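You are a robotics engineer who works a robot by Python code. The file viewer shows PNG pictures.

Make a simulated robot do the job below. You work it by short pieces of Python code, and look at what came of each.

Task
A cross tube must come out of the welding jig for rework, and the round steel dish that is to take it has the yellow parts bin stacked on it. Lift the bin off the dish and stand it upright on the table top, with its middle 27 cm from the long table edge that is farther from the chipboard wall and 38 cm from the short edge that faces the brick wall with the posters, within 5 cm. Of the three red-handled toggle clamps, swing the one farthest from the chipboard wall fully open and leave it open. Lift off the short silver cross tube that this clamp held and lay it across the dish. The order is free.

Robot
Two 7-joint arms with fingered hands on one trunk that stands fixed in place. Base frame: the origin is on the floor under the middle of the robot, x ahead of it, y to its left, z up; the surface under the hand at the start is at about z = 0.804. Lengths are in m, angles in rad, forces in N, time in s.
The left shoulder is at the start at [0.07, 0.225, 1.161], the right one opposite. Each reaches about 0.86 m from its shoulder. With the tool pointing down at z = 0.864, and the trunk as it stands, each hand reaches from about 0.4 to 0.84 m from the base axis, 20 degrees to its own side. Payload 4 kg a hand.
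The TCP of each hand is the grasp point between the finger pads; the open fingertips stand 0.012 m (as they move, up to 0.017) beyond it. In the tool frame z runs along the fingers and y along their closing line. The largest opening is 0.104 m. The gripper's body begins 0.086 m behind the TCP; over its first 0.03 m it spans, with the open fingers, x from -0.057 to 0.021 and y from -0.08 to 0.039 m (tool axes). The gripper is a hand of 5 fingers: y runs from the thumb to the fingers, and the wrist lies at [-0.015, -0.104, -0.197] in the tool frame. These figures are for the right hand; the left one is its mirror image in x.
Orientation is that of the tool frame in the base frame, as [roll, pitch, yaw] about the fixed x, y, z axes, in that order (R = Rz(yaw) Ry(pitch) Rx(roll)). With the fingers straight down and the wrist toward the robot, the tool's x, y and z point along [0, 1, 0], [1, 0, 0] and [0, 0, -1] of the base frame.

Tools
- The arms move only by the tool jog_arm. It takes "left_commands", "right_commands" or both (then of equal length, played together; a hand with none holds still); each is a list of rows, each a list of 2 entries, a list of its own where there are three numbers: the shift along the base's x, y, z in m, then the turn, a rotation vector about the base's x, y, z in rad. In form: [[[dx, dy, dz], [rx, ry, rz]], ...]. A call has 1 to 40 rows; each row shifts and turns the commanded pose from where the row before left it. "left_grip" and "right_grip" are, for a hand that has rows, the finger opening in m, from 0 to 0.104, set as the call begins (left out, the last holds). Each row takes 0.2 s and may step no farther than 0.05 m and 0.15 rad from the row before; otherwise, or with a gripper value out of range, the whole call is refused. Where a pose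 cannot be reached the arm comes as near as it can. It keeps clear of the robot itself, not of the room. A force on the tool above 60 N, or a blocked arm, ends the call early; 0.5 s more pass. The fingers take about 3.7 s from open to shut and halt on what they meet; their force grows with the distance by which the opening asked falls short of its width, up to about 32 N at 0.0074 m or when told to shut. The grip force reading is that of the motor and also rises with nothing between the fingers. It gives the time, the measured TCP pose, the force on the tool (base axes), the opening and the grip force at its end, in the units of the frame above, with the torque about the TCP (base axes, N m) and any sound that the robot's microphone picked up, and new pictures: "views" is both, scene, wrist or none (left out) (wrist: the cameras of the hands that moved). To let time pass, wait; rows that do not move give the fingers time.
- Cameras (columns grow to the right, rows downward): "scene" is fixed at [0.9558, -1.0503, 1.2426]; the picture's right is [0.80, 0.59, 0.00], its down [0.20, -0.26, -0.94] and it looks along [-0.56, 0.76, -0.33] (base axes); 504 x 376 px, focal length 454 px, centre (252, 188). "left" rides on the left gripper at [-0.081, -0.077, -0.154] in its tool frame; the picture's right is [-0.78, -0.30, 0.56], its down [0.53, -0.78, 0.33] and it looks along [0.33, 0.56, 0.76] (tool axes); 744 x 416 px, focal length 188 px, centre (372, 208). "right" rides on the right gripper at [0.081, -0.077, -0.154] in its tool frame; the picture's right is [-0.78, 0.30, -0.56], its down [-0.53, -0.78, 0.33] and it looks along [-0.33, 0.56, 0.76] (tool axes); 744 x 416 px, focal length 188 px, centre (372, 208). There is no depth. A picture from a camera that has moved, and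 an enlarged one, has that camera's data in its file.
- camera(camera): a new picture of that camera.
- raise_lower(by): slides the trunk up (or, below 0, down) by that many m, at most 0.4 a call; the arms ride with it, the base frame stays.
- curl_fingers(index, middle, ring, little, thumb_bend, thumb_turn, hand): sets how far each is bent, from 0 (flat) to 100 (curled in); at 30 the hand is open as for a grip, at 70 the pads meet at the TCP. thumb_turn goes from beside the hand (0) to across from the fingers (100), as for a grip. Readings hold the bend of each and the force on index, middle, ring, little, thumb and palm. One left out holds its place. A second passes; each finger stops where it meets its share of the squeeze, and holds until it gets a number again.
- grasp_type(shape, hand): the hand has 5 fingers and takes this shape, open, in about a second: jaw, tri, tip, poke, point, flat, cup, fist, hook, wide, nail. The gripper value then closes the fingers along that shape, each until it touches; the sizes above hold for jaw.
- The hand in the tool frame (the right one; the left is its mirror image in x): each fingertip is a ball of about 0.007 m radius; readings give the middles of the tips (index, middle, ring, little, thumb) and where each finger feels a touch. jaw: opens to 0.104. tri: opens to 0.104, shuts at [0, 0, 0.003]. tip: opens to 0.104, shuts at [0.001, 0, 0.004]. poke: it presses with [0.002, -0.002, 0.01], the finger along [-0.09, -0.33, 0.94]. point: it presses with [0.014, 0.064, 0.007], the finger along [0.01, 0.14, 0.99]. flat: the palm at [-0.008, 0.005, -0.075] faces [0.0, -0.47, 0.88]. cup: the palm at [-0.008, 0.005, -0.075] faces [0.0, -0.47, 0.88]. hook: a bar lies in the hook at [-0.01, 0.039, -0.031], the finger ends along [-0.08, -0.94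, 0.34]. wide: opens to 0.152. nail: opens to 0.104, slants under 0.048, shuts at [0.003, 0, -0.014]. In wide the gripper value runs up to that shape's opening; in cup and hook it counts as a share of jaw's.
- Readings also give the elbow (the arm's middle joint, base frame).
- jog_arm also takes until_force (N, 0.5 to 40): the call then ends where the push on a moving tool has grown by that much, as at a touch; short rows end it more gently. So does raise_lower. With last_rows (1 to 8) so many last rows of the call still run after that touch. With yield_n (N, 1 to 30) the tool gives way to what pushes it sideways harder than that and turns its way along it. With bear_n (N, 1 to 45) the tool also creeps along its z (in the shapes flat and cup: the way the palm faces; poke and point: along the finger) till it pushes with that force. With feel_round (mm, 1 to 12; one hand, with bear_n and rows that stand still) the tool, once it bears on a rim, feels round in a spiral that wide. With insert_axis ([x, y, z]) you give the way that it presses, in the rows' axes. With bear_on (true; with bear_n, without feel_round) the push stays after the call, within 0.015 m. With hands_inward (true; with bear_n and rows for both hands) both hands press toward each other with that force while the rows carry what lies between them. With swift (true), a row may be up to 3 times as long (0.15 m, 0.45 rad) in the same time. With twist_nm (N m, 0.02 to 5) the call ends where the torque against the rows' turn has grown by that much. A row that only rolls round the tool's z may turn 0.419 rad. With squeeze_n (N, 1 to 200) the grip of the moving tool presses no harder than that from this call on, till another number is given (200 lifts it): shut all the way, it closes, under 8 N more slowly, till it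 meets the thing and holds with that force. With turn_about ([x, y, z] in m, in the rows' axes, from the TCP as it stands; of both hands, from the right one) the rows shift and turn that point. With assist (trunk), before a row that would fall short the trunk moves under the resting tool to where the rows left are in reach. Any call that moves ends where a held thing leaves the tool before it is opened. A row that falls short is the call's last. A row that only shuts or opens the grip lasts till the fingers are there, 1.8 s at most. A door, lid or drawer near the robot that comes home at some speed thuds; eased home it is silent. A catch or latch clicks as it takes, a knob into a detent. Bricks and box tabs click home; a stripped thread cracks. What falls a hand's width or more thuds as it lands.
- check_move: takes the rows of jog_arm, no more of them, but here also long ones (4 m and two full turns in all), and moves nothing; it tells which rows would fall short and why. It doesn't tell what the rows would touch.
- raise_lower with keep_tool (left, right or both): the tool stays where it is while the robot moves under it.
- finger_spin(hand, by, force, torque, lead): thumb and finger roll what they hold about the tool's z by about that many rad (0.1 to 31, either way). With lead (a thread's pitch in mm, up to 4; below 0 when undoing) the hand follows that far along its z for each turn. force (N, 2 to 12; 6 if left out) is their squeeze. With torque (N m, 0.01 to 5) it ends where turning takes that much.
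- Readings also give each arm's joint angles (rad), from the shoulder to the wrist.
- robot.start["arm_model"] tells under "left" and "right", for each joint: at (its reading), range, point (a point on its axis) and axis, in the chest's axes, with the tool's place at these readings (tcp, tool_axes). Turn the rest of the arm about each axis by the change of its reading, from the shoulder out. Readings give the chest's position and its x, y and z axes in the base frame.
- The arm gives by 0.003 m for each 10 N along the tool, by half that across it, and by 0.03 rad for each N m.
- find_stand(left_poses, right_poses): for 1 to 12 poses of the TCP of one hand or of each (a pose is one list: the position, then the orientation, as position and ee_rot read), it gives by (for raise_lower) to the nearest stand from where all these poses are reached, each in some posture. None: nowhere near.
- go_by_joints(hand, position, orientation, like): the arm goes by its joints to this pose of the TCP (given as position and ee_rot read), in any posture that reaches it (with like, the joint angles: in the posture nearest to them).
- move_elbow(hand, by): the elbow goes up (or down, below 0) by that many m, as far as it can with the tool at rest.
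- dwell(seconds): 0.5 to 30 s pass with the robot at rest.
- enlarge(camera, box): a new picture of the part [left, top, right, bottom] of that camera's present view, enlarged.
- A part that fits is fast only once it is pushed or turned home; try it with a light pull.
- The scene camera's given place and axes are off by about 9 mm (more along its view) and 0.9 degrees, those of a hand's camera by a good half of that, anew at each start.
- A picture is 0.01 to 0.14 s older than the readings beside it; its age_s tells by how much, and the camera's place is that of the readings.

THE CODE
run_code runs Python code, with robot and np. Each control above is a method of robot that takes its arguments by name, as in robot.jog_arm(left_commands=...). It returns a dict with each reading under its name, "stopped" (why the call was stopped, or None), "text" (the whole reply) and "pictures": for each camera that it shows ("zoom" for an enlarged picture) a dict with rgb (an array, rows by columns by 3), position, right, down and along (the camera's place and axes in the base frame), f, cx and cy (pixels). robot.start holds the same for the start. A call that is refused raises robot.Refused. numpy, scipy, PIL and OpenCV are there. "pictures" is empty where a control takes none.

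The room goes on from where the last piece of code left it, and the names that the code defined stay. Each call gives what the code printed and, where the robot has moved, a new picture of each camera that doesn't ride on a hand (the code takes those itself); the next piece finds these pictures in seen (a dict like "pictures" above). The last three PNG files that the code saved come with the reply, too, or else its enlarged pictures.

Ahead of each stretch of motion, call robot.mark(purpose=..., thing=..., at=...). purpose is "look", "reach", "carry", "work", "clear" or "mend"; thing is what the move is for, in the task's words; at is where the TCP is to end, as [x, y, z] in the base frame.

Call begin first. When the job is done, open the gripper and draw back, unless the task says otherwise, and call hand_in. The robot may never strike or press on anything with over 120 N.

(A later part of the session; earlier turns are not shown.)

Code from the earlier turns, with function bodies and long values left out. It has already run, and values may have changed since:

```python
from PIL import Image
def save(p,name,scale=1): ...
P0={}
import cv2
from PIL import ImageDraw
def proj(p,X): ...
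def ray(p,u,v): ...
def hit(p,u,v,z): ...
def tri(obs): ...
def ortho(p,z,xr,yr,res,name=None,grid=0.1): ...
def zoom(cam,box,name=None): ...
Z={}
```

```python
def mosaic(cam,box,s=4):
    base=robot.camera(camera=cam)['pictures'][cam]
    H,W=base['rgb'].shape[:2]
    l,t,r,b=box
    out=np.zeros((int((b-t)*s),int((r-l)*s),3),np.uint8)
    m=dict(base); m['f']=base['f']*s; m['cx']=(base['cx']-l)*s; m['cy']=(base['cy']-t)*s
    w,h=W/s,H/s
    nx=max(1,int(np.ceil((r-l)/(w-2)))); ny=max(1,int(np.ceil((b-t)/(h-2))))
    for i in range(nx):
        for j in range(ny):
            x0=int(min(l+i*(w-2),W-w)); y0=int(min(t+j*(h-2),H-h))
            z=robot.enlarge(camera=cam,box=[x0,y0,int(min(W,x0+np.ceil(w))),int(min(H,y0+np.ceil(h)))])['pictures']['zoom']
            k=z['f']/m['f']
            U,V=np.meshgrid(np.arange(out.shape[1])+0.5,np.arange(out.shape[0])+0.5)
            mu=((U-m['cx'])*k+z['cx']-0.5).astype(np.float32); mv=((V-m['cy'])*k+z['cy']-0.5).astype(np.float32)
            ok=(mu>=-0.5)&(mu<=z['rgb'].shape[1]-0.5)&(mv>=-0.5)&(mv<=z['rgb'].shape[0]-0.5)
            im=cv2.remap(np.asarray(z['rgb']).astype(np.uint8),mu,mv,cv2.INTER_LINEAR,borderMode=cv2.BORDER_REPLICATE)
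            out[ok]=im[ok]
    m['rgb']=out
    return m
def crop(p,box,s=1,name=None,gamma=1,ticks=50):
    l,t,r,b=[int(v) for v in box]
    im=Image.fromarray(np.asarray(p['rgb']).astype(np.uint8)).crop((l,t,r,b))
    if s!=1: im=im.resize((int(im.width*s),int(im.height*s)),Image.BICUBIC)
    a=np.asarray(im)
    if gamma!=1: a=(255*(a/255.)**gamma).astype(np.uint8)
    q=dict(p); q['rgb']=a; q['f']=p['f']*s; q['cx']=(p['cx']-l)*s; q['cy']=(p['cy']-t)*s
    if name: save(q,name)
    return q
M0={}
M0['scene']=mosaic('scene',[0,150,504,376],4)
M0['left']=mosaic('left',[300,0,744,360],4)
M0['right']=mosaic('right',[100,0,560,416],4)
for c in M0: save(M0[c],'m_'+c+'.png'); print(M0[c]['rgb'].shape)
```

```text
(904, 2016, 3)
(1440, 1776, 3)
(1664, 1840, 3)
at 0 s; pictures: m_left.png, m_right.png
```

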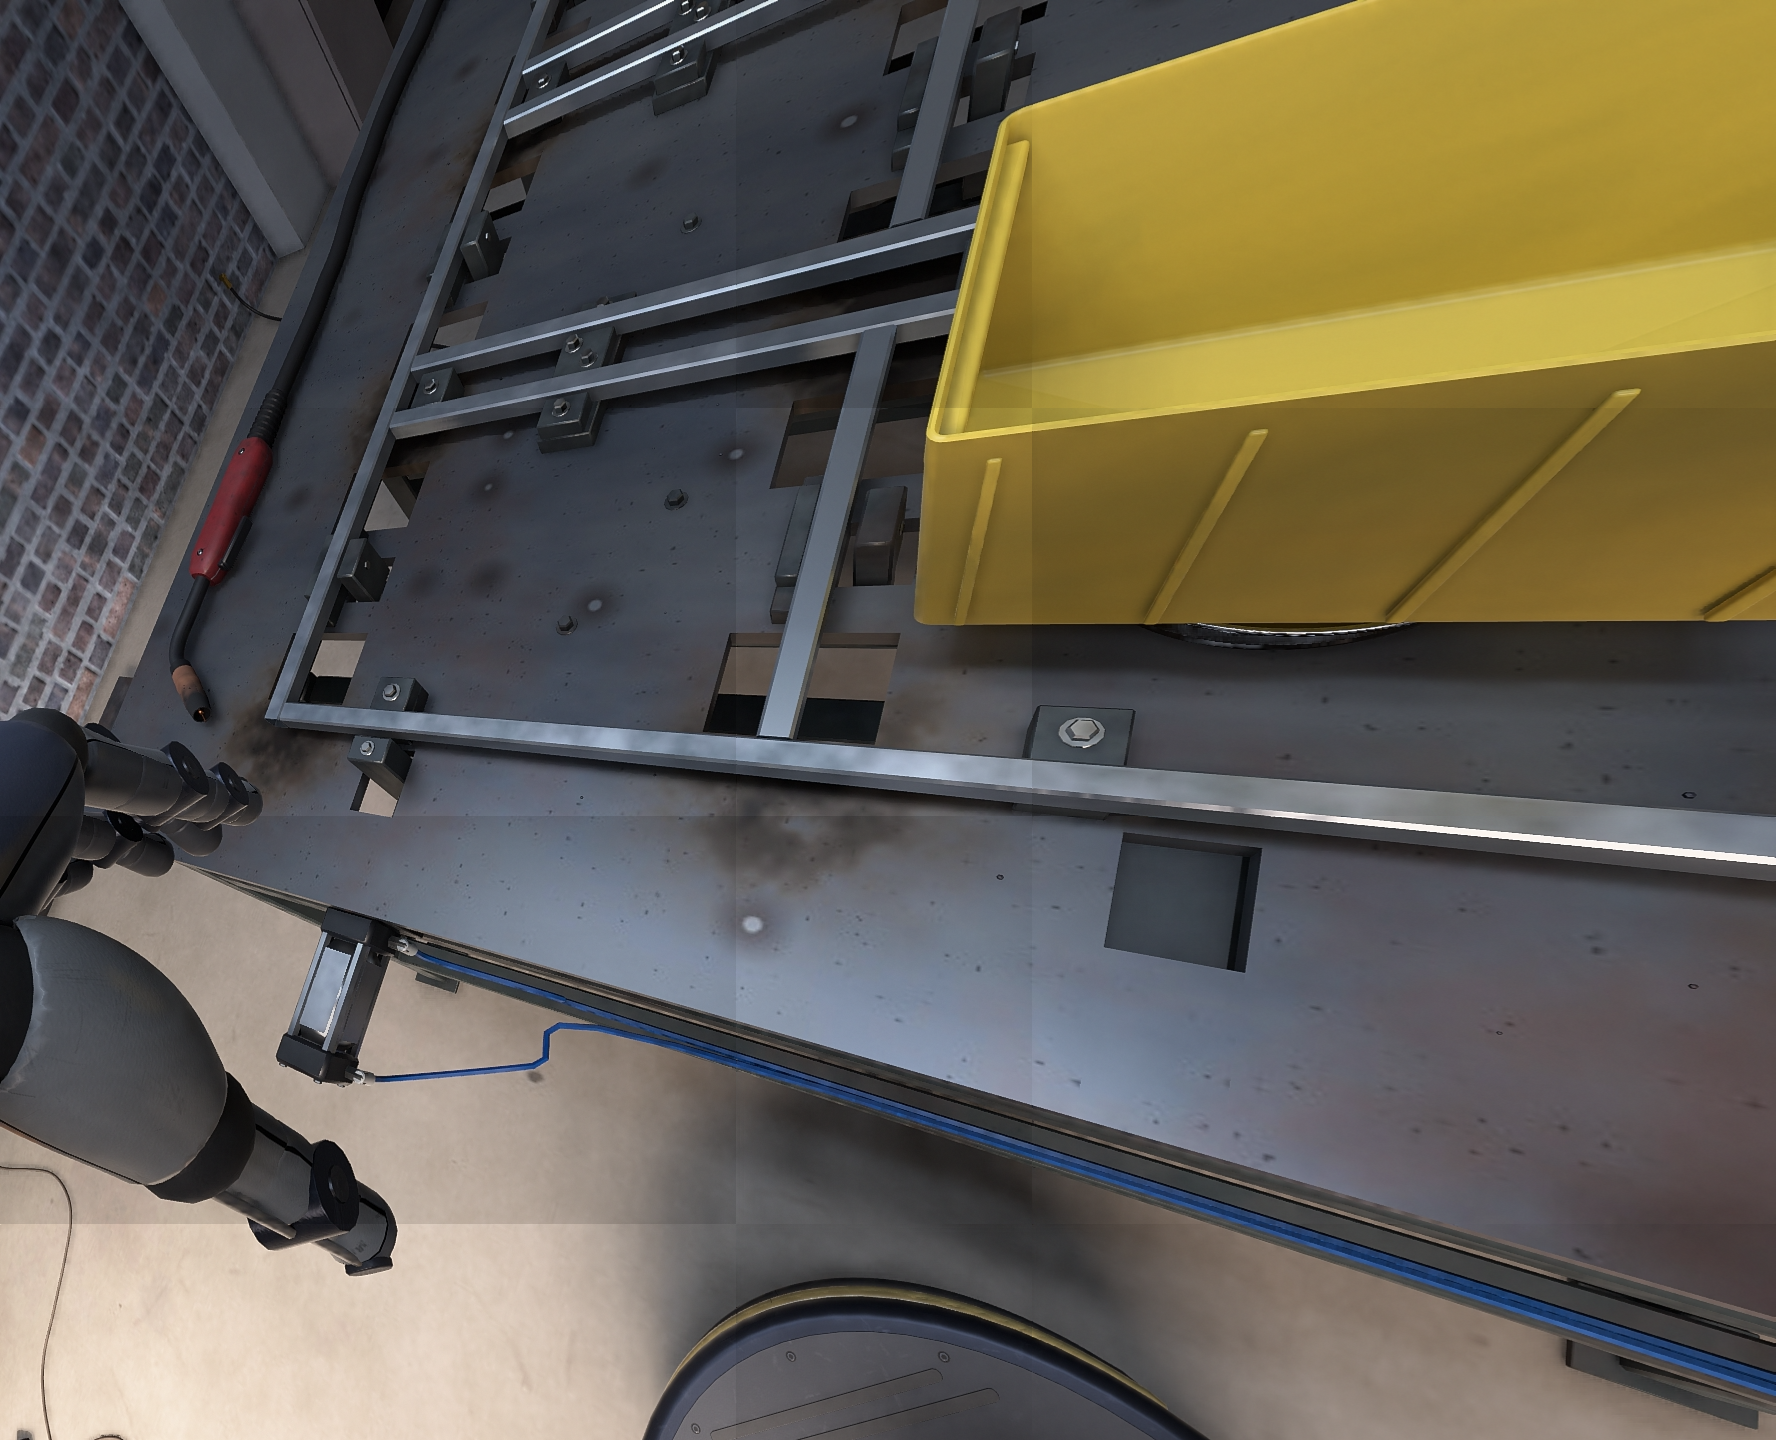

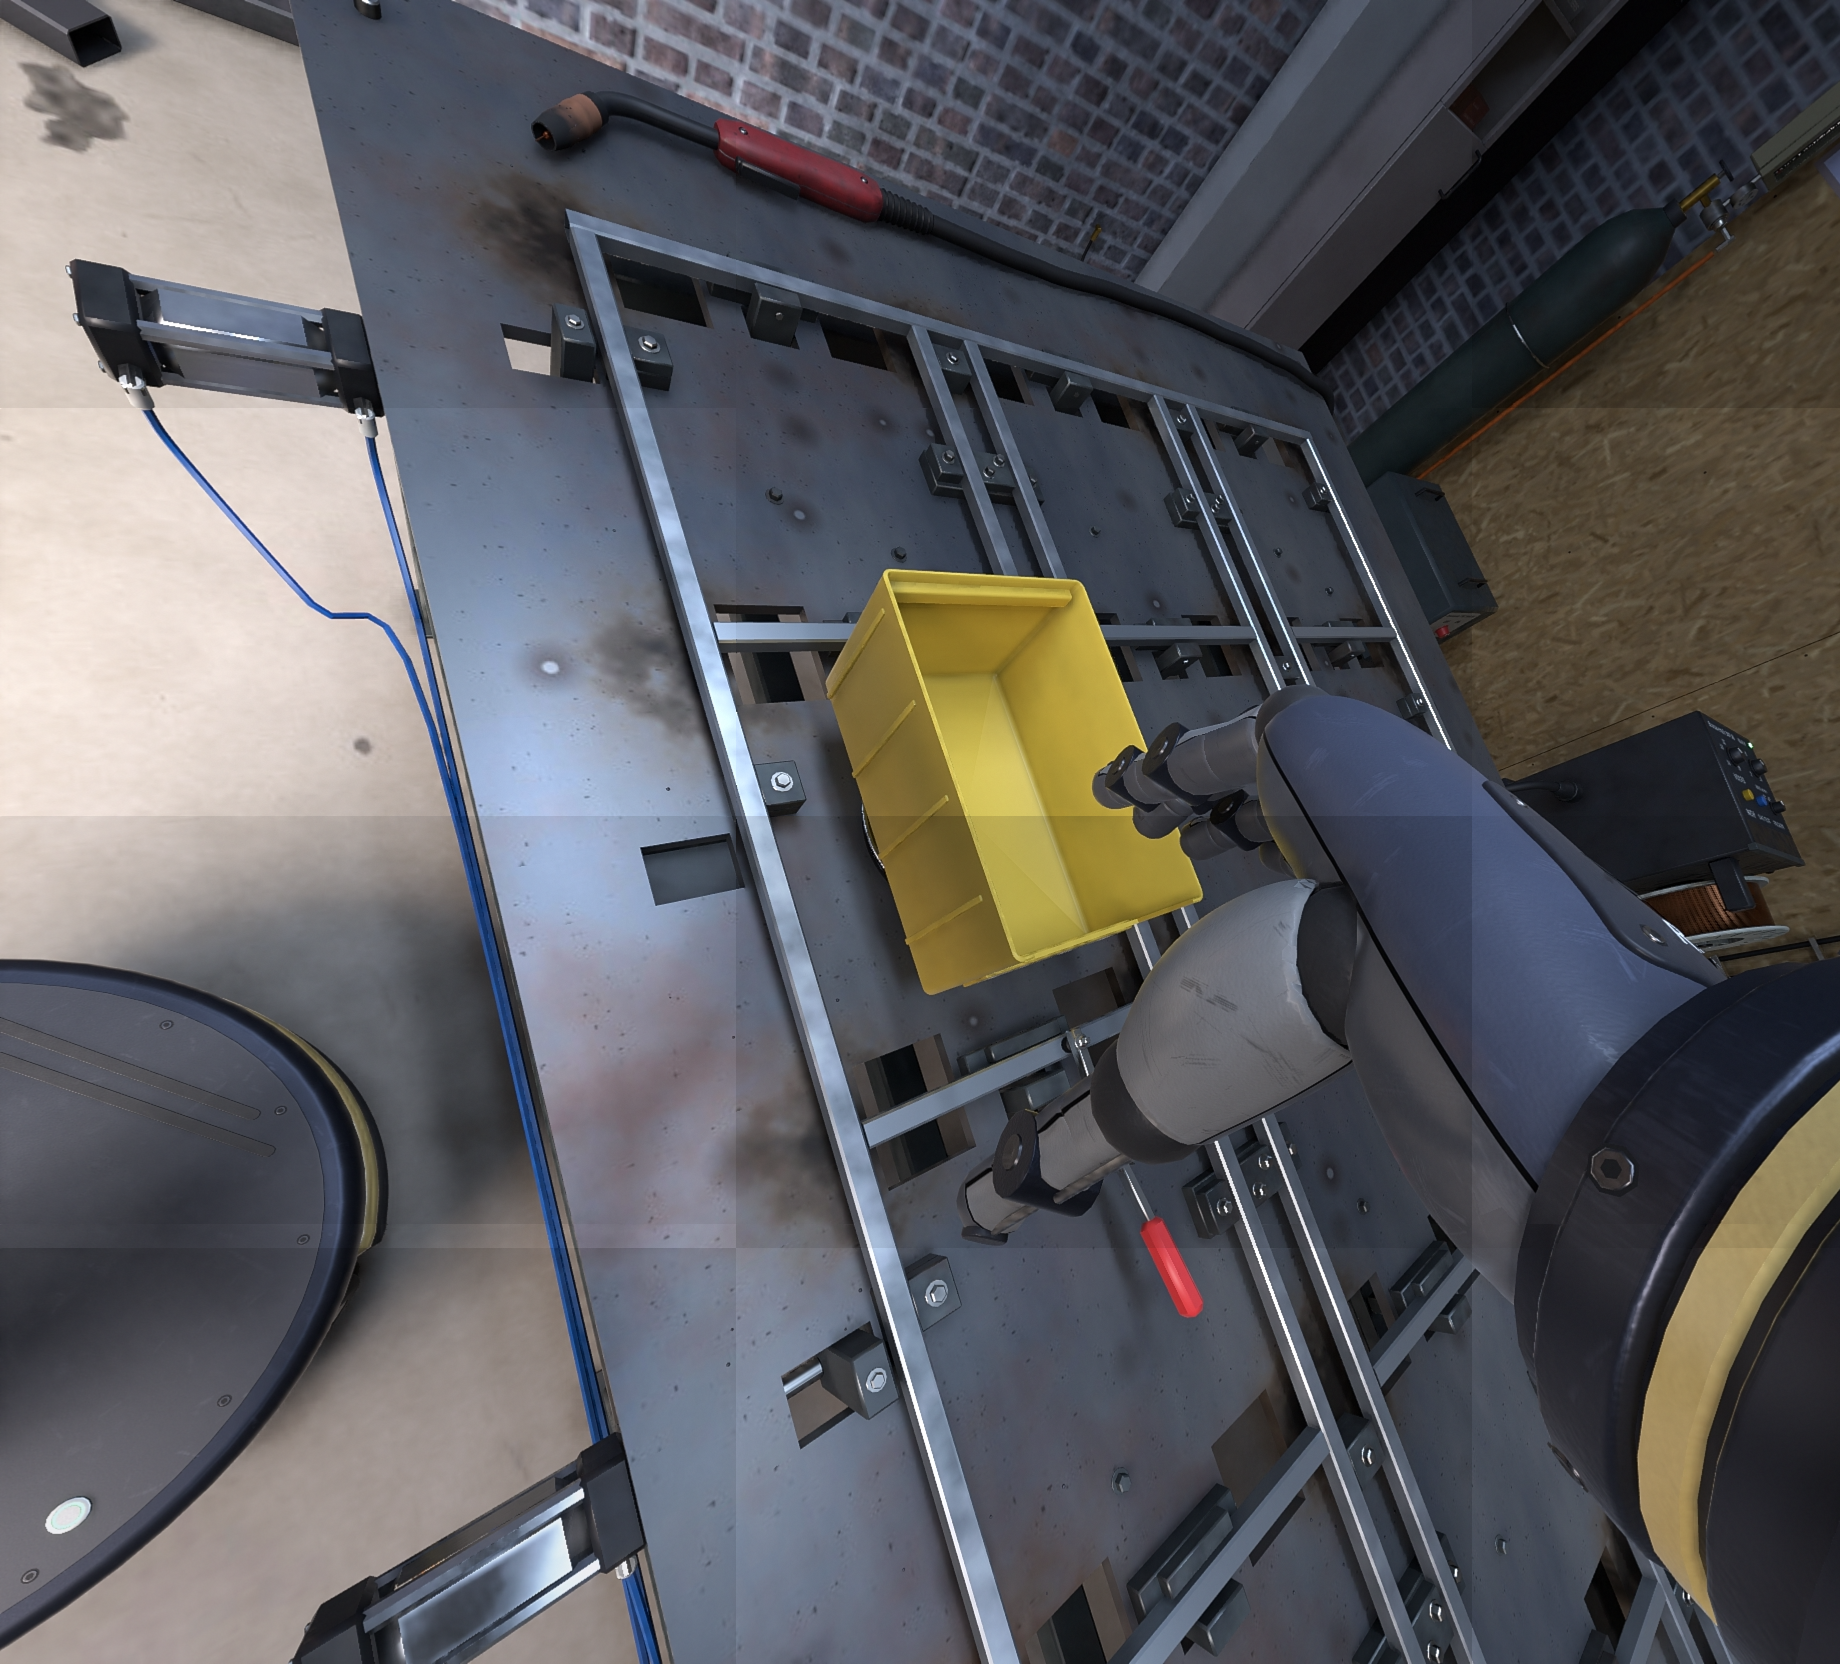

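View /workdir/runs/start0/m_scene.png

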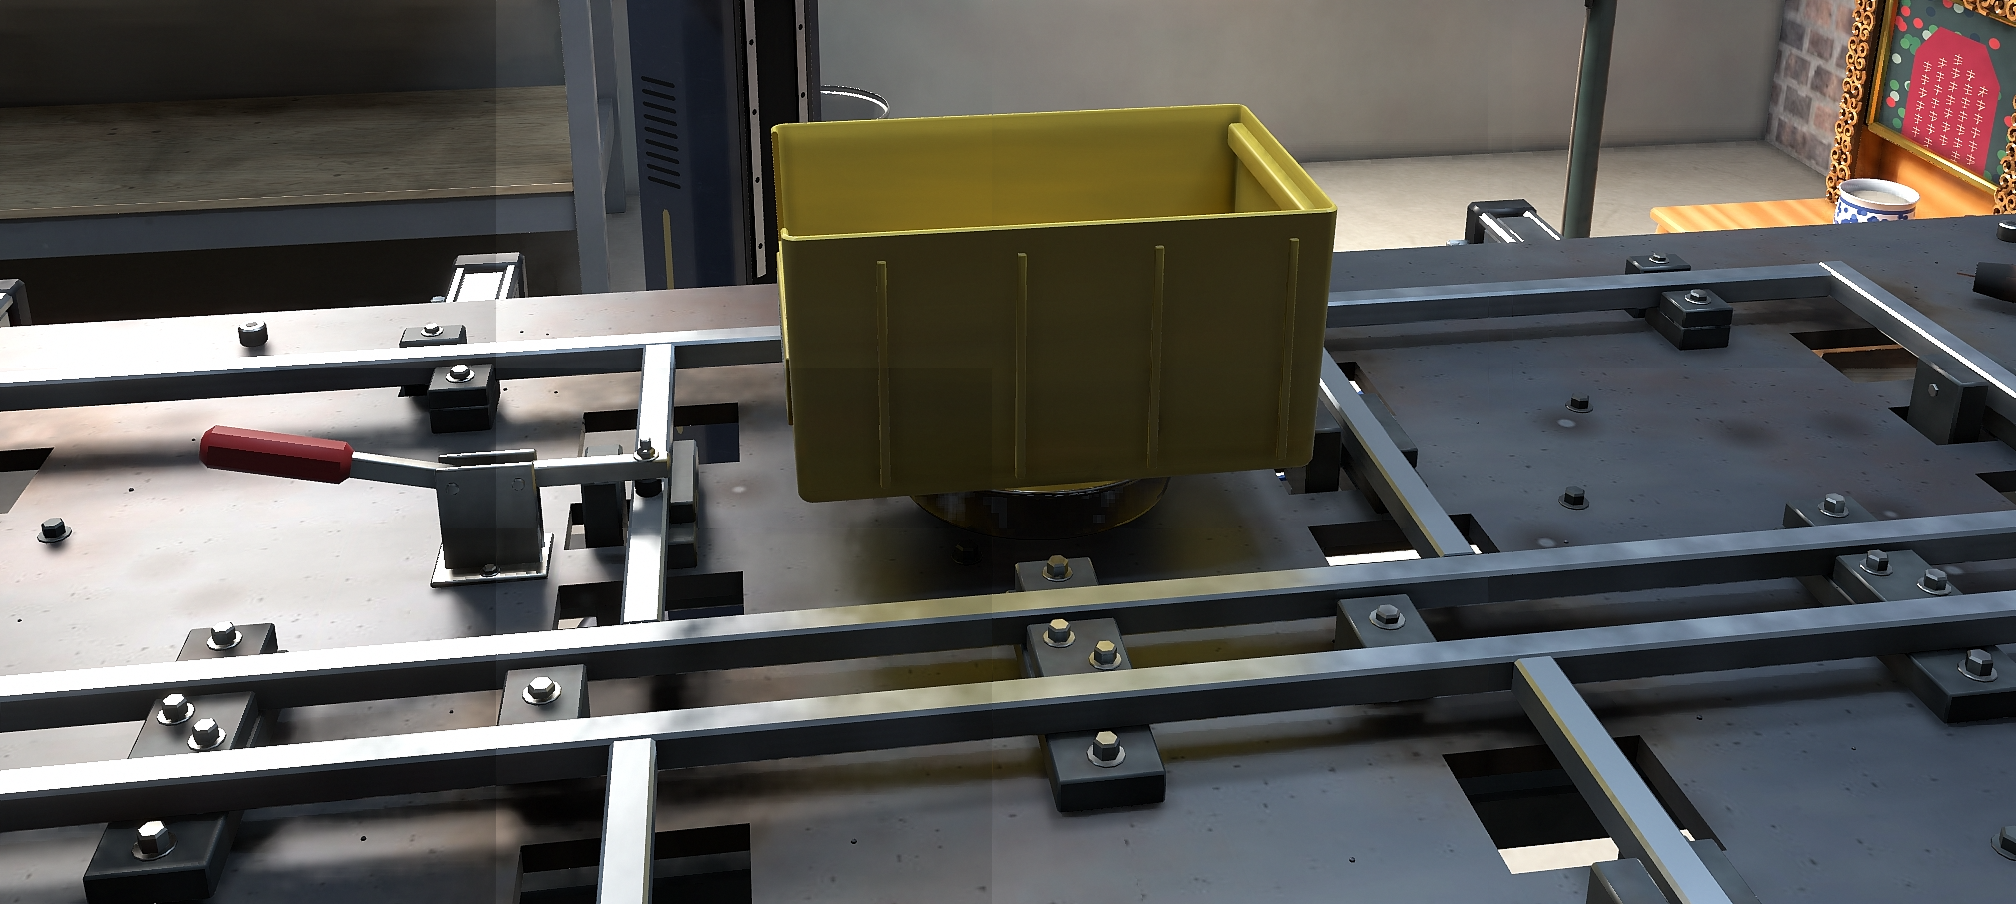

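```python
from scipy.optimize import least_squares
from scipy.spatial.transform import Rotation as Rot
pts={
'boltA':dict(scene=(1579,399),left=(566,622),right=(775,493)),
'boltB':dict(scene=(1574,490),left=(676,496),right=(899,552)),
'spotA':dict(scene=(1568,423),left=(596,605),right=(799,515)),
'spotE':dict(left=(752,924),right=(549,667)),
'bl_in':dict(scene=(1697,292),left=(390,689),right=(650,342)),
'bl_out':dict(scene=(1658,256),left=(367,746),right=(575,320)),
'bl_mid':dict(left=(1081,731),right=(783,779)),
'bin_pm':dict(scene=(1243,105),left=(932,438),right=(888,572)),
'bin_pp':dict(scene=(1334,209),left=(1006,118),right=(1078,582)),
'bin_mm':dict(scene=(775,127),right=(1017,961)),
'bin_mp':dict(scene=(786,237),right=(1200,898)),
'spindle':dict(scene=(645,440),right=(1081,1042)),
'b1':dict(scene=(460,369),right=(937,1293)),
'b2':dict(scene=(431,327),right=(876,1380)),
'b3':dict(scene=(1834,498),left=(560,405),right=(950,455)),
'b4':dict(scene=(1876,555),left=(587,356),right=(990,470)),
'b5':dict(scene=(1934,573),left=(573,341),right=(1000,459)),
'b6':dict(scene=(223,627),right=(1225,1208)),
'b7':dict(scene=(175,701),right=(1262,1190)),
'b8':dict(scene=(205,725),right=(1266,1162)),
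'spotC':dict(scene=(738,489),right=(974,1022)),
'b9':dict(scene=(53,522),right=(1122,1481)),
'spotB':dict(scene=(1550,541),left=(737,455)),
'spot_h1':dict(left=(1123,833),right=(730,834)),
'spot_h3':dict(left=(1245,972),right=(654,905)),
'spot_h4':dict(left=(1104,946),right=(640,847)),
}
cams=['scene','left','right']
def adj(p,d):
    q=dict(p);R=Rot.from_rotvec(d[3:6]).as_matrix()
    q['position']=np.asarray(p['position'])+d[:3]
    for k in ['right','down','along']: q[k]=R@np.asarray(p[k])
    return q
names=list(pts)
X0=np.array([tri([(M0[c],*uv) for c,uv in pts[n].items()])[0] for n in names])
def res(x):
    C={c:adj(M0[c],x[6*i:6*i+6]) for i,c in enumerate(cams)}
    X=x[18:].reshape(-1,3); r=[]
    for n,Xn in zip(names,X):
        for c,uv in pts[n].items(): r+=list((proj(C[c],Xn)[0]-uv)/1.5)
        if n.startswith('spot'): r.append((Xn[2]-0.804)/0.001)
    for i,c in enumerate(cams):
        k=1 if c=='scene' else 0.55
        r+=list(x[6*i:6*i+3]/(0.006*k))+list(x[6*i+3:6*i+6]/(0.01*k))
    return np.array(r)
s=least_squares(res,np.r_[np.zeros(18),X0.ravel()])
print(s.cost); D={c:s.x[6*i:6*i+6] for i,c in enumerate(cams)}
np.set_printoptions(precision=4,suppress=True,linewidth=150)
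print(D)
C={c:adj(M0[c],D[c]) for c in cams}
XP=dict(zip(names,s.x[18:].reshape(-1,3)))
for n,x0 in zip(names,X0): print(n,XP[n],x0,[np.round(proj(C[c],XP[n])[0]-uv,1) for c,uv in pts[n].items()])
```

```text
13.353320463273636
{'scene': array([ 0.0032,  0.0023, -0.0056,  0.0038, -0.001 , -0.0008]), 'left': array([ 0.0005, -0.0046, -0.0003,  0.0023, -0.0028, -0.0018]), 'right': array([-0.0015,  0.004 ,  0.0029, -0.0046, -0.0063,  0.0006])}
boltA [ 0.6936 -0.1857  0.8084] [ 0.6892 -0.1851  0.8083] [array([ 0.4, -0.4]), array([-0.1,  0.7]), array([0.7, 0.6])]
boltB [ 0.7257 -0.2826  0.8095] [ 0.721  -0.2813  0.809 ] [array([-0.4,  0.1]), array([-0.5,  0.5]), array([ 1. , -0.3])]
spotA [ 0.6954 -0.2069  0.8037] [ 0.6909 -0.2061  0.8032] [array([-0.7, -0. ]), array([-0.7, -0.2]), array([ 0.6, -0.3])]
spotE [ 0.4692 -0.1654  0.8041] [ 0.472  -0.1633  0.7892] [array([-0.2,  0.4]), array([0.4, 0. ])]
bl_in [ 0.7152 -0.0674  0.8333] [ 0.7109 -0.0672  0.8332] [array([ 0.2, -0. ]), array([0.7, 0.6]), array([ 0.3, -0.6])]
bl_out [ 0.683  -0.0348  0.8366] [ 0.6787 -0.035   0.8368] [array([ 0.5, -0.5]), array([0.3, 0.4]), array([0.1, 0.3])]
bl_mid [ 0.4727 -0.3117  0.8321] [ 0.475  -0.3134  0.8201] [array([-0.1, -0.9]), array([-1.1,  0.7])]
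bin_pm [ 0.5474 -0.295   0.968 ] [ 0.5436 -0.2949  0.9688] [array([-0.1,  0.7]), array([ 0.1, -1.1]), array([-1.9, -0.1])]
bin_pp [ 0.6485 -0.3952  0.9678] [ 0.6436 -0.3935  0.9681] [array([ 2.1, -0.9]), array([1.5, 1.2]), array([0.8, 0.5])]
bin_mm [ 0.3859 -0.4566  0.9675] [ 0.3808 -0.4571  0.9706] [array([-0.6,  0.1]), array([-0.2, -0.6])]
bin_mp [ 0.4871 -0.5571  0.9678] [ 0.4798 -0.5553  0.9696] [array([-0.1,  0. ]), array([-0. , -0.1])]
spindle [ 0.4091 -0.5693  0.8572] [ 0.4034 -0.569   0.8591] [array([0.2, 0. ]), array([0.1, 0.3])]
b1 [ 0.243  -0.5428  0.8332] [ 0.2393 -0.5439  0.8358] [array([-0.2, -0.1]), array([-0.1, -0.2])]
b2 [ 0.1964 -0.5248  0.837 ] [ 0.1932 -0.5263  0.8399] [array([-0.1, -0. ]), array([-0. , -0.1])]
b3 [ 0.8339 -0.2679  0.8356] [ 0.8295 -0.2667  0.8346] [array([-0. ,  0.1]), array([ 0.2, -0.3]), array([-0.5, -0.3])]
b4 [ 0.8588 -0.3023  0.8332] [ 0.8545 -0.3009  0.8319] [array([-0. ,  0.1]), array([0.3, 0. ]), array([-0.1, -0.5])]
b5 [ 0.8811 -0.3038  0.8336] [ 0.8768 -0.3023  0.8322] [array([-0.1,  0.2]), array([ 0.1, -0. ]), array([ 0. , -0.5])]
b6 [ 0.3607 -0.7436  0.8358] [ 0.3553 -0.7435  0.8367] [array([0., 0.]), array([0. , 0.1])]
b7 [ 0.387  -0.7789  0.834 ] [ 0.3812 -0.7787  0.8346] [array([-0.3, -0.1]), array([-0.4, -0.5])]
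b8 [ 0.4084 -0.7798  0.8336] [ 0.4025 -0.7793  0.8339] [array([0.3, 0.1]), array([0.4, 0.5])]
spotC [ 0.4039 -0.5101  0.8042] [ 0.3984 -0.5107  0.8064] [array([-0.5,  0.2]), array([-0.4, -0.6])]
b9 [ 0.1858 -0.7238  0.8104] [ 0.1819 -0.7247  0.812 ] [array([0.6, 0.4]), array([0.7, 0.6])]
spotB [ 0.73   -0.3243  0.8038] [ 0.7253 -0.3206  0.8037] [array([-1.3,  0.4]), array([-1.6, -1. ])]
spot_h1 [ 0.4345 -0.304   0.8037] [ 0.4359 -0.3059  0.7902] [array([ 0.4, -0.5]), array([-0.9, -0.6])]
spot_h3 [ 0.3718 -0.2944  0.8044] [ 0.3712 -0.2949  0.7956] [array([-0.5,  0.5]), array([0.9, 0.8])]
spot_h4 [ 0.3985 -0.2681  0.8041] [ 0.3986 -0.2685  0.7931] [array([-0.2, -0. ]), array([0.1, 0.4])]
at 0 s; pictures: none, as the robot has not moved
```

```python
RT=Rot.from_euler('z',-np.pi/4).as_matrix()  # table->base
def B(t): return RT@np.asarray(t,float)
def T(x): return RT.T@np.asarray(x,float)
def toT(p):
    q=dict(p)
    for k in ['position','right','down','along']: q[k]=T(p[k])
    return q
CT={c:toT(C[c]) for c in cams}
for n in names: print(n,T(XP[n]))
print('near edge')
for c,uvs in [('scene',[(0,325),(600,294),(1400,250),(2000,215)]),('right',[(292,10),(360,310),(470,790),(560,1170),(660,1620)]),('left',[(185,863),(700,1011),(1300,1181),(1770,1314)])]:
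    for uv in uvs: print(c,hit(CT[c],*uv,0.804))
print('short edge')
for c,uvs in [('right',[(455,2),(600,63),(700,105),(1000,234),(1290,352)]),('left',[(118,720),(160,618),(250,395),(330,195)])]:
    for uv in uvs: print(c,hit(CT[c],*uv,0.804))
ortho(CT['right'],0.804,(0.3,0.95),(-0.5,0.85),0.0008,'o_right.png',0.05)
ortho(CT['left'],0.804,(0.3,0.95),(-0.1,0.85),0.0008,'o_left.png',0.05)
ortho(CT['scene'],0.804,(0.3,0.95),(-0.5,0.85),0.0008,'o_scene.png',0.05)
```

```text
boltA [0.6218 0.3591 0.8084]
boltB [0.7129 0.3133 0.8095]
spotA [0.638  0.3455 0.8037]
spotE [0.4487 0.2148 0.8041]
bl_in [0.5534 0.4581 0.8333]
bl_out [0.5076 0.4583 0.8366]
bl_mid [0.5546 0.1139 0.8321]
bin_pm [0.5957 0.1785 0.968 ]
bin_pp [0.738  0.1791 0.9678]
bin_mm [ 0.5958 -0.05    0.9675]
bin_mp [ 0.7383 -0.0494  0.9678]
spindle [ 0.6918 -0.1132  0.8572]
b1 [ 0.5556 -0.2119  0.8332]
b2 [ 0.5099 -0.2322  0.837 ]
b3 [0.7791 0.4003 0.8356]
b4 [0.8211 0.3935 0.8332]
b5 [0.8379 0.4082 0.8336]
b6 [ 0.7809 -0.2708  0.8358]
b7 [ 0.8244 -0.2771  0.834 ]
b8 [ 0.8402 -0.2627  0.8336]
spotC [ 0.6462 -0.0751  0.8042]
b9 [ 0.6432 -0.3804  0.8104]
spotB [0.7455 0.2869 0.8038]
spot_h1 [0.5223 0.0923 0.8037]
spot_h3 [0.4711 0.0548 0.8044]
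spot_h4 [0.4713 0.0922 0.8041]
near edge
scene [ 0.397  -0.4895  0.804 ]
scene [ 0.4004 -0.1538  0.804 ]
scene [0.4012 0.3428 0.804 ]
scene [0.3985 0.7618 0.804 ]
right [0.3973 0.7108 0.804 ]
right [0.3977 0.4643 0.804 ]
right [0.3986 0.1402 0.804 ]
right [ 0.4004 -0.0708  0.804 ]
right [ 0.3998 -0.2799  0.804 ]
left [0.3971 0.6202 0.804 ]
left [0.3985 0.2274 0.804 ]
left [0.4001 0.0357 0.804 ]
left [ 0.4008 -0.0473  0.804 ]
short edge
right [0.4943 0.7866 0.804 ]
right [0.5898 0.7854 0.804 ]
right [0.6681 0.7844 0.804 ]
right [0.9957 0.7751 0.804 ]
right [1.5852 0.7752 0.804 ]
left [0.5162 0.7844 0.804 ]
left [0.6322 0.7848 0.804 ]
left [0.9071 0.7889 0.804 ]
left [1.1834 0.7942 0.804 ]
at 0 s; pictures: o_right.png, o_left.png, o_scene.png
```

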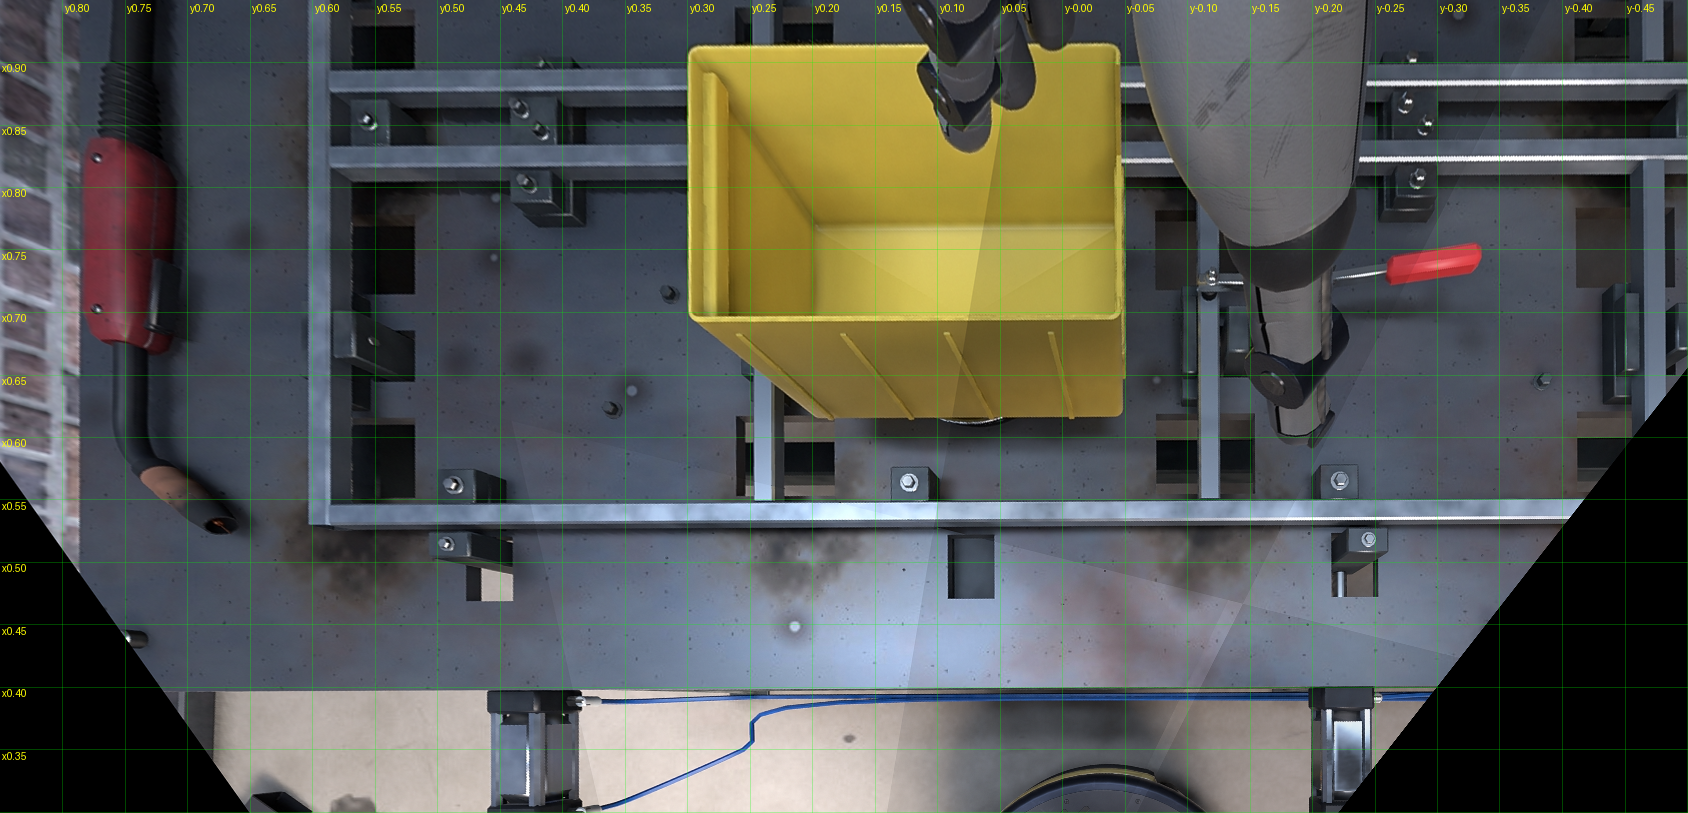

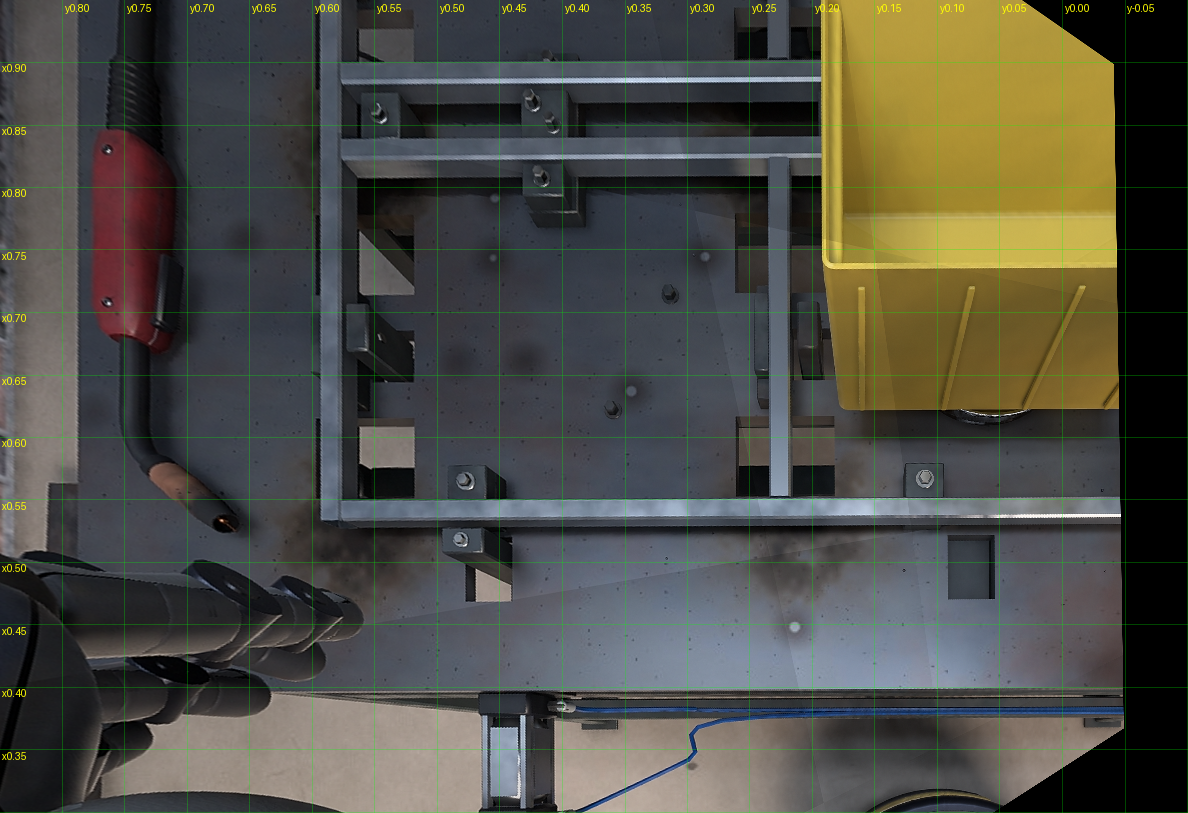

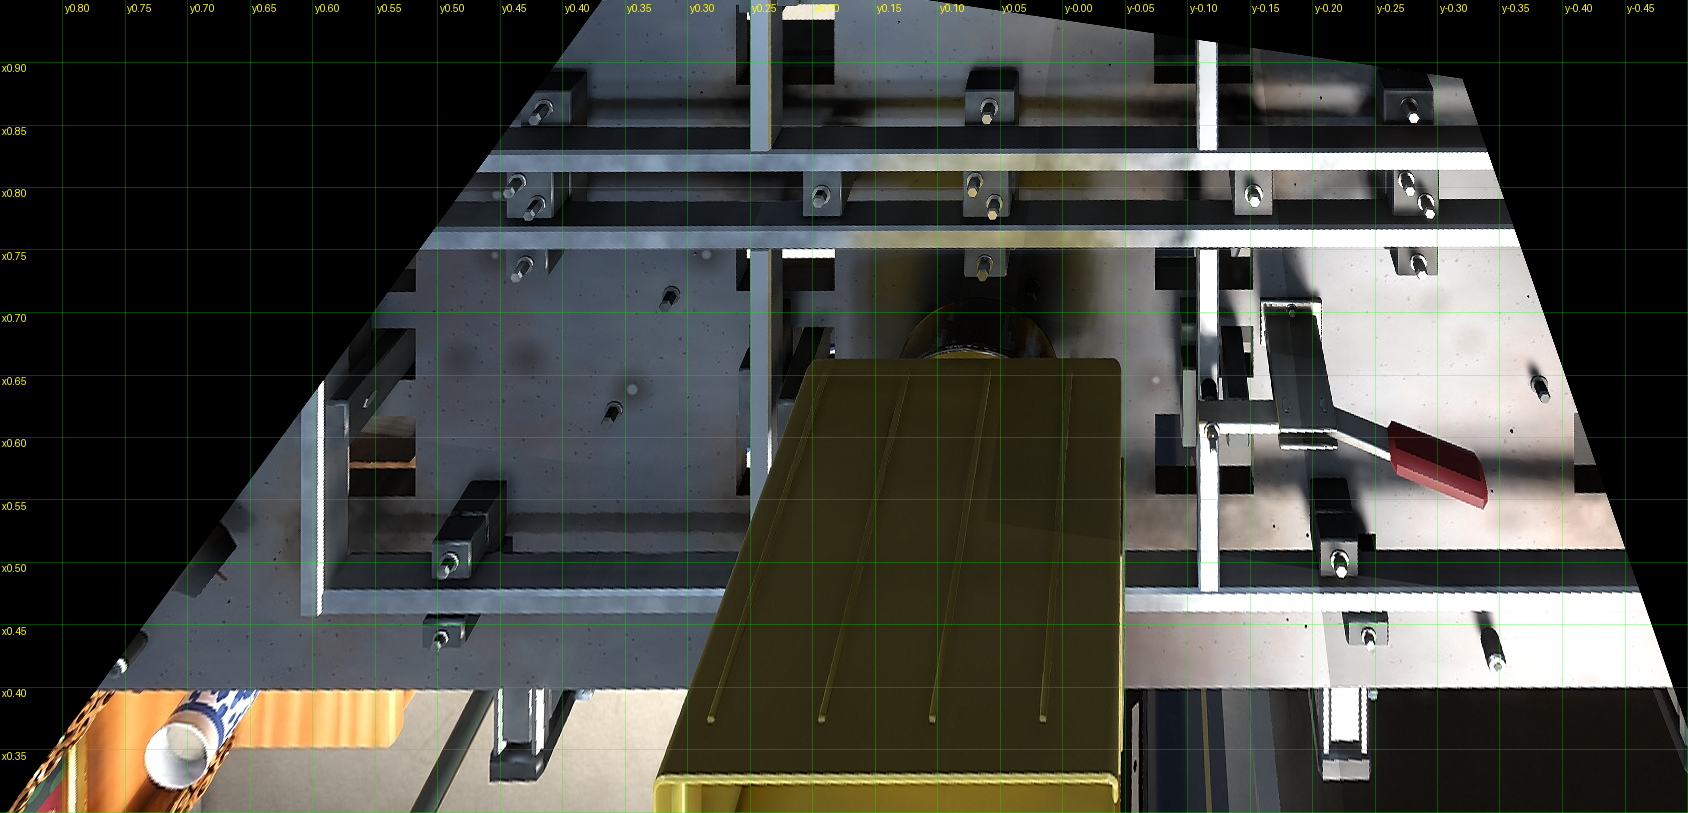

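```python
def hitp(p,u,v,ax,val):
    d=ray(p,u,v); o=np.asarray(p['position']); return o+d*(val-o[ax])/d[ax]
S=CT['scene'];R_=CT['right'];L_=CT['left']
print('bin bottom',hitp(S,810,502,0,0.739),hitp(S,1300,467,0,0.739),hitp(L_,930,624,0,0.595),hitp(L_,1770,620,0,0.595),hitp(R_,927,992,0,0.595))
print('handle end',tri([(S,201,445),(R_,1191,1313)]))
print('handle start',tri([(S,352,463),(R_,1150,1220)]))
print('pins',hitp(S,454,488,0,0.70),hitp(S,518,485,0,0.70))
print('tube near',tri([(S,645,345),(R_,868,1148)]),tri([(S,671,344),(R_,863,1122)]))
print('tube far',hit(S,623,623,0.833),hit(S,659,621,0.833))
m=mosaic('scene',[40,225,200,315],6); save(m,'a.png'); SC=toT(adj(m,D['scene']))
m=mosaic('right',[300,210,420,340],6); crop(m,[0,0,720,780],1.5,'b.png',0.8)
m=mosaic('right',[400,150,744,416],2); crop(m,[0,0,688,532],1.5,'c.png',0.7)
```

```text
bin bottom [ 0.739  -0.0438  0.8476] [0.739  0.1701 0.8473] [0.595  0.1706 0.8493] [ 0.595  -0.0226  0.8503] [ 0.595  -0.0467  0.8564]
handle end (array([ 0.695 , -0.2956,  0.8704]), [0.0003908058055287251, 0.0003908058055287804])
handle start (array([ 0.6965, -0.2367,  0.8584]), [0.0007276577049020704, 0.0007276577049020166])
pins [ 0.7    -0.1946  0.8447] [ 0.7    -0.1679  0.844 ]
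tube near (array([ 0.541 , -0.1207,  0.8337]), [0.0002981777409757959, 0.00029817774097574235]) (array([ 0.5424, -0.1066,  0.8339]), [0.0004509624573572582, 0.0004509624573572852])
tube far [ 0.7959 -0.1193  0.833 ] [ 0.7966 -0.1055  0.833 ]
at 0 s; pictures: a.png, b.png, c.png
```

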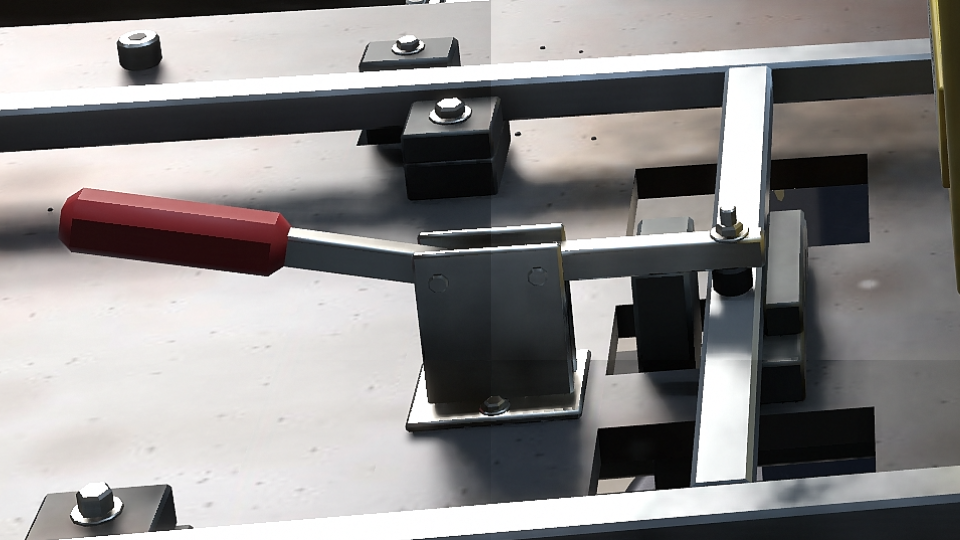

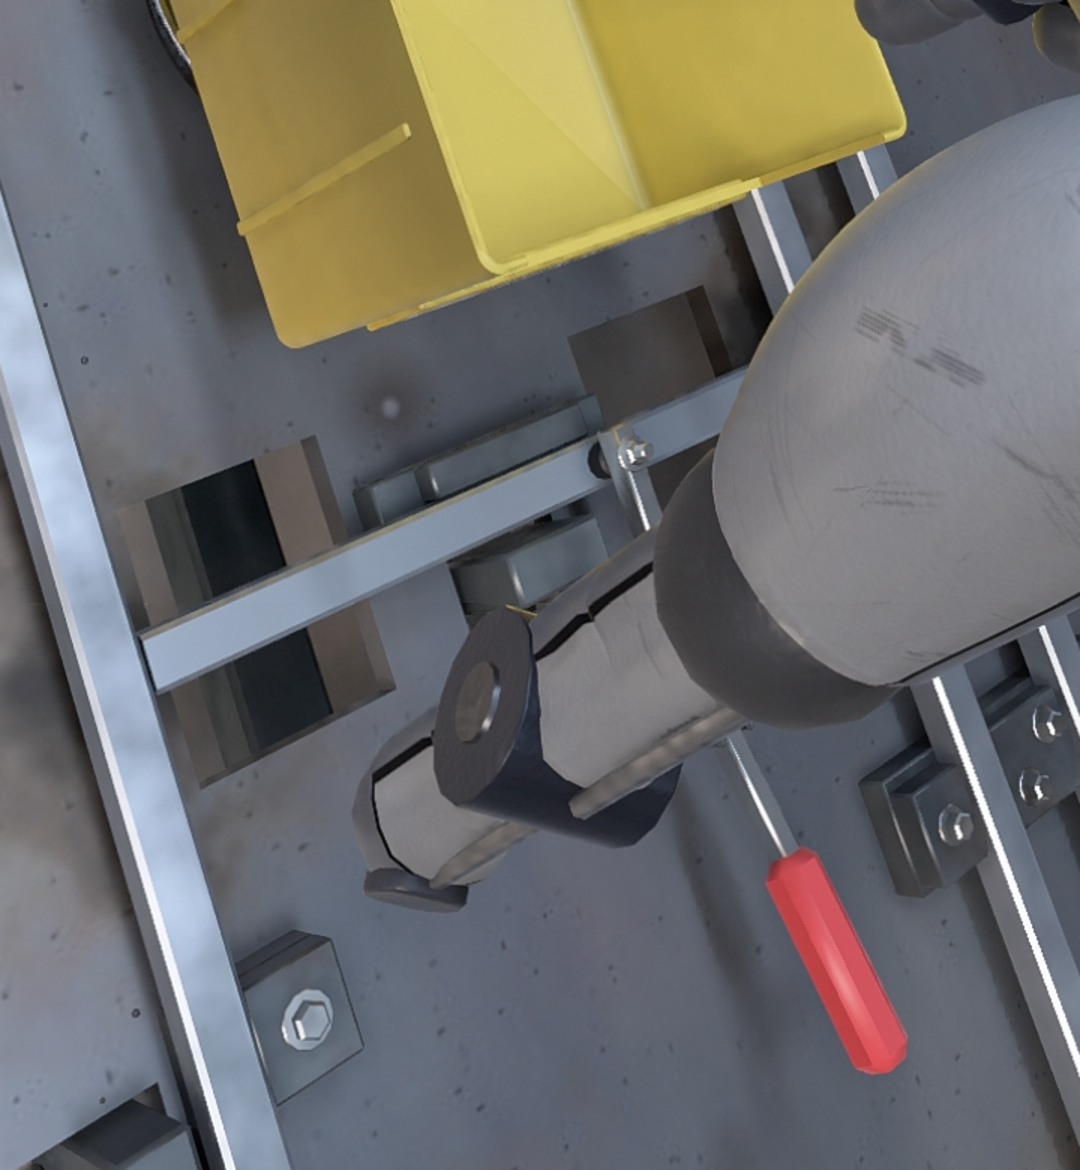

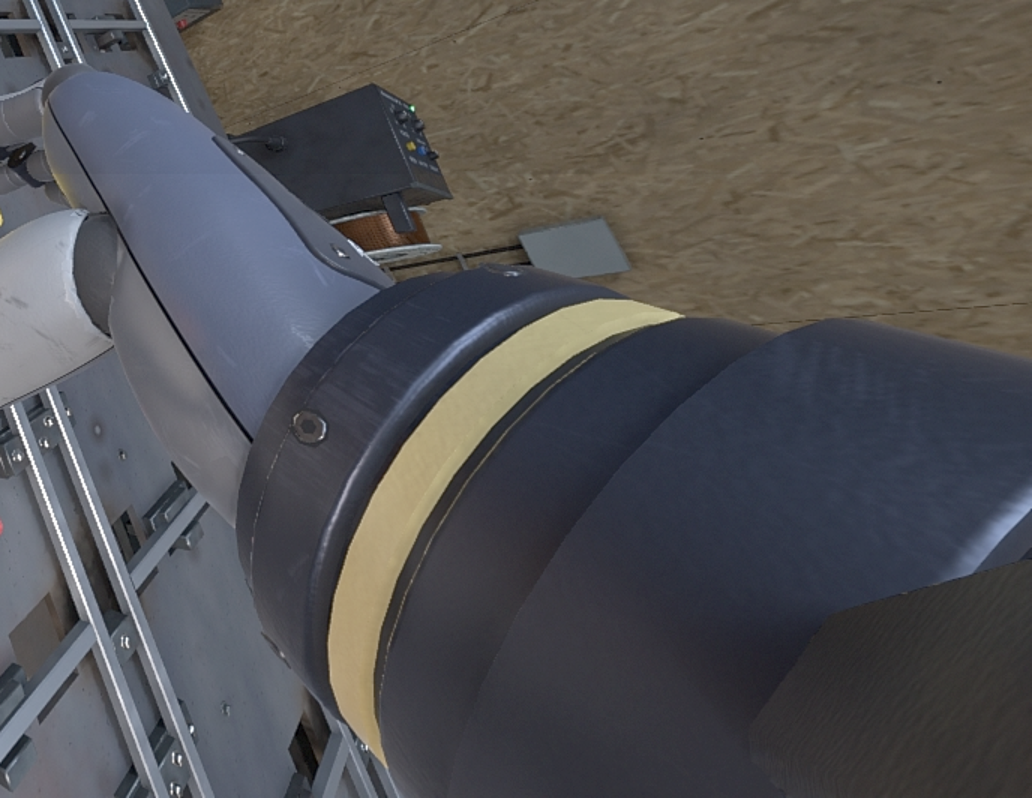

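```python
from scipy.spatial.transform import Slerp
last=robot.start
def pose(h,r=None):
    r=r or last
    return T(r[h+'_position']), RT.T@Rot.from_euler('xyz',r[h+'_ee_rot']).as_matrix()
R0=np.array([[0,1,0],[1,0,0],[0,0,-1.]])  # tool x=+b, y=+a, z down (table axes)
def rot(ax,deg): return Rot.from_euler(ax,deg,degrees=True).as_matrix()
def rows_from(poses):
    out=[]
    for (p0,Ra),(p1,Rb) in zip(poses[:-1],poses[1:]):
        out.append([[float(v) for v in B(np.asarray(p1)-p0)],[float(v) for v in B(Rot.from_matrix(Rb@Ra.T).as_rotvec())]])
    return out
def line(P0_,P1_,n,ease=False):
    sl=Slerp([0,1],Rot.from_matrix([P0_[1],P1_[1]])); out=[]
    for t in np.linspace(0,1,n+1)[1:]:
        if ease: t=t*t*(3-2*t)
        out.append((np.asarray(P0_[0])*(1-t)+np.asarray(P1_[0])*t,sl(min(t,1)).as_matrix()))
    return out
def bez(P0_,ctrl,P1_,n,rot_end=1.0,ease=True):
    sl=Slerp([0,1],Rot.from_matrix([P0_[1],P1_[1]])); out=[]
    for t in np.linspace(0,1,n+1)[1:]:
        if ease: t=0.5*t+0.5*t*t*(3-2*t)
        c=[np.asarray(x,float) for x in [P0_[0]]+list(ctrl)+[P1_[0]]]
        while len(c)>1: c=[a*(1-t)+b*t for a,b in zip(c[:-1],c[1:])]
        out.append((c[0],sl(min(t/rot_end,1)).as_matrix()))
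    return out
def bp(p,R): return [float(v) for v in B(p)]+[float(v) for v in Rot.from_matrix(RT@R).as_euler('xyz')]
Ls=[pose('left'),(np.array([0.595,0.06,1.03]),R0),(np.array([0.595,0.06,0.925]),R0),(np.array([0.595,0.06,0.97]),R0),(np.array([0.597,0.40,0.97]),R0),(np.array([0.597,0.40,0.88]),R0),(np.array([0.597,0.40,1.0]),R0)]
print(robot.check_move(left_commands=rows_from(Ls))['text'])
print(robot.find_stand(left_poses=[bp(*x) for x in Ls[1:]])['text'])
Rs=[pose('right'),(np.array([0.69,-0.30,0.95]),rot('x',25)@R0),(np.array([0.695,-0.27,0.865]),rot('x',25)@R0),(np.array([0.695,-0.24,0.91]),rot('x',-15)@R0),(np.array([0.695,-0.19,0.925]),rot('x',-55)@R0)]
print(robot.check_move(right_commands=rows_from(Rs))['text'])
Rt=rot('z',90)@R0
Rs2=Rs+[(np.array([0.65,-0.17,1.0]),R0),(np.array([0.59,-0.113,0.92]),Rt),(np.array([0.59,-0.113,0.828]),Rt),(np.array([0.59,-0.113,0.9]),Rt),(np.array([0.59,0.065,0.86]),Rt)]
print(robot.check_move(right_commands=rows_from(Rs2))['text'])
print(rot('x',25)@R0)
```

```text
left hand would fall short: row 1, 2, 3, 4, 5, 6 (row 1: the arm would meet the robot's body; short by 0.088 m and 0.192 rad; another posture of the arm reaches the last pose; with assist the robot looks for a place from which the rows are in reach)
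left fingertips at the last pose, as now bent (base frame): [[0.742, -0.185, 0.996], [0.755, -0.173, 0.995], [0.768, -0.162, 0.999], [0.776, -0.149, 1.018], [0.664, -0.097, 0.997]]
by: None
every row is in reach
right fingertips at the last pose, as now bent (base frame): [[0.399, -0.665, 0.919], [0.392, -0.673, 0.932], [0.388, -0.678, 0.948], [0.391, -0.671, 0.971], [0.315, -0.584, 0.924]]
every row is in reach
right fingertips at the last pose, as now bent (base frame): [[0.5, -0.325, 0.857], [0.513, -0.336, 0.856], [0.525, -0.348, 0.86], [0.534, -0.36, 0.879], [0.422, -0.412, 0.858]]
[[ 0.      1.      0.    ]
 [ 0.9063  0.      0.4226]
 [ 0.4226  0.     -0.9063]]
at 0 s; pictures: scene
```

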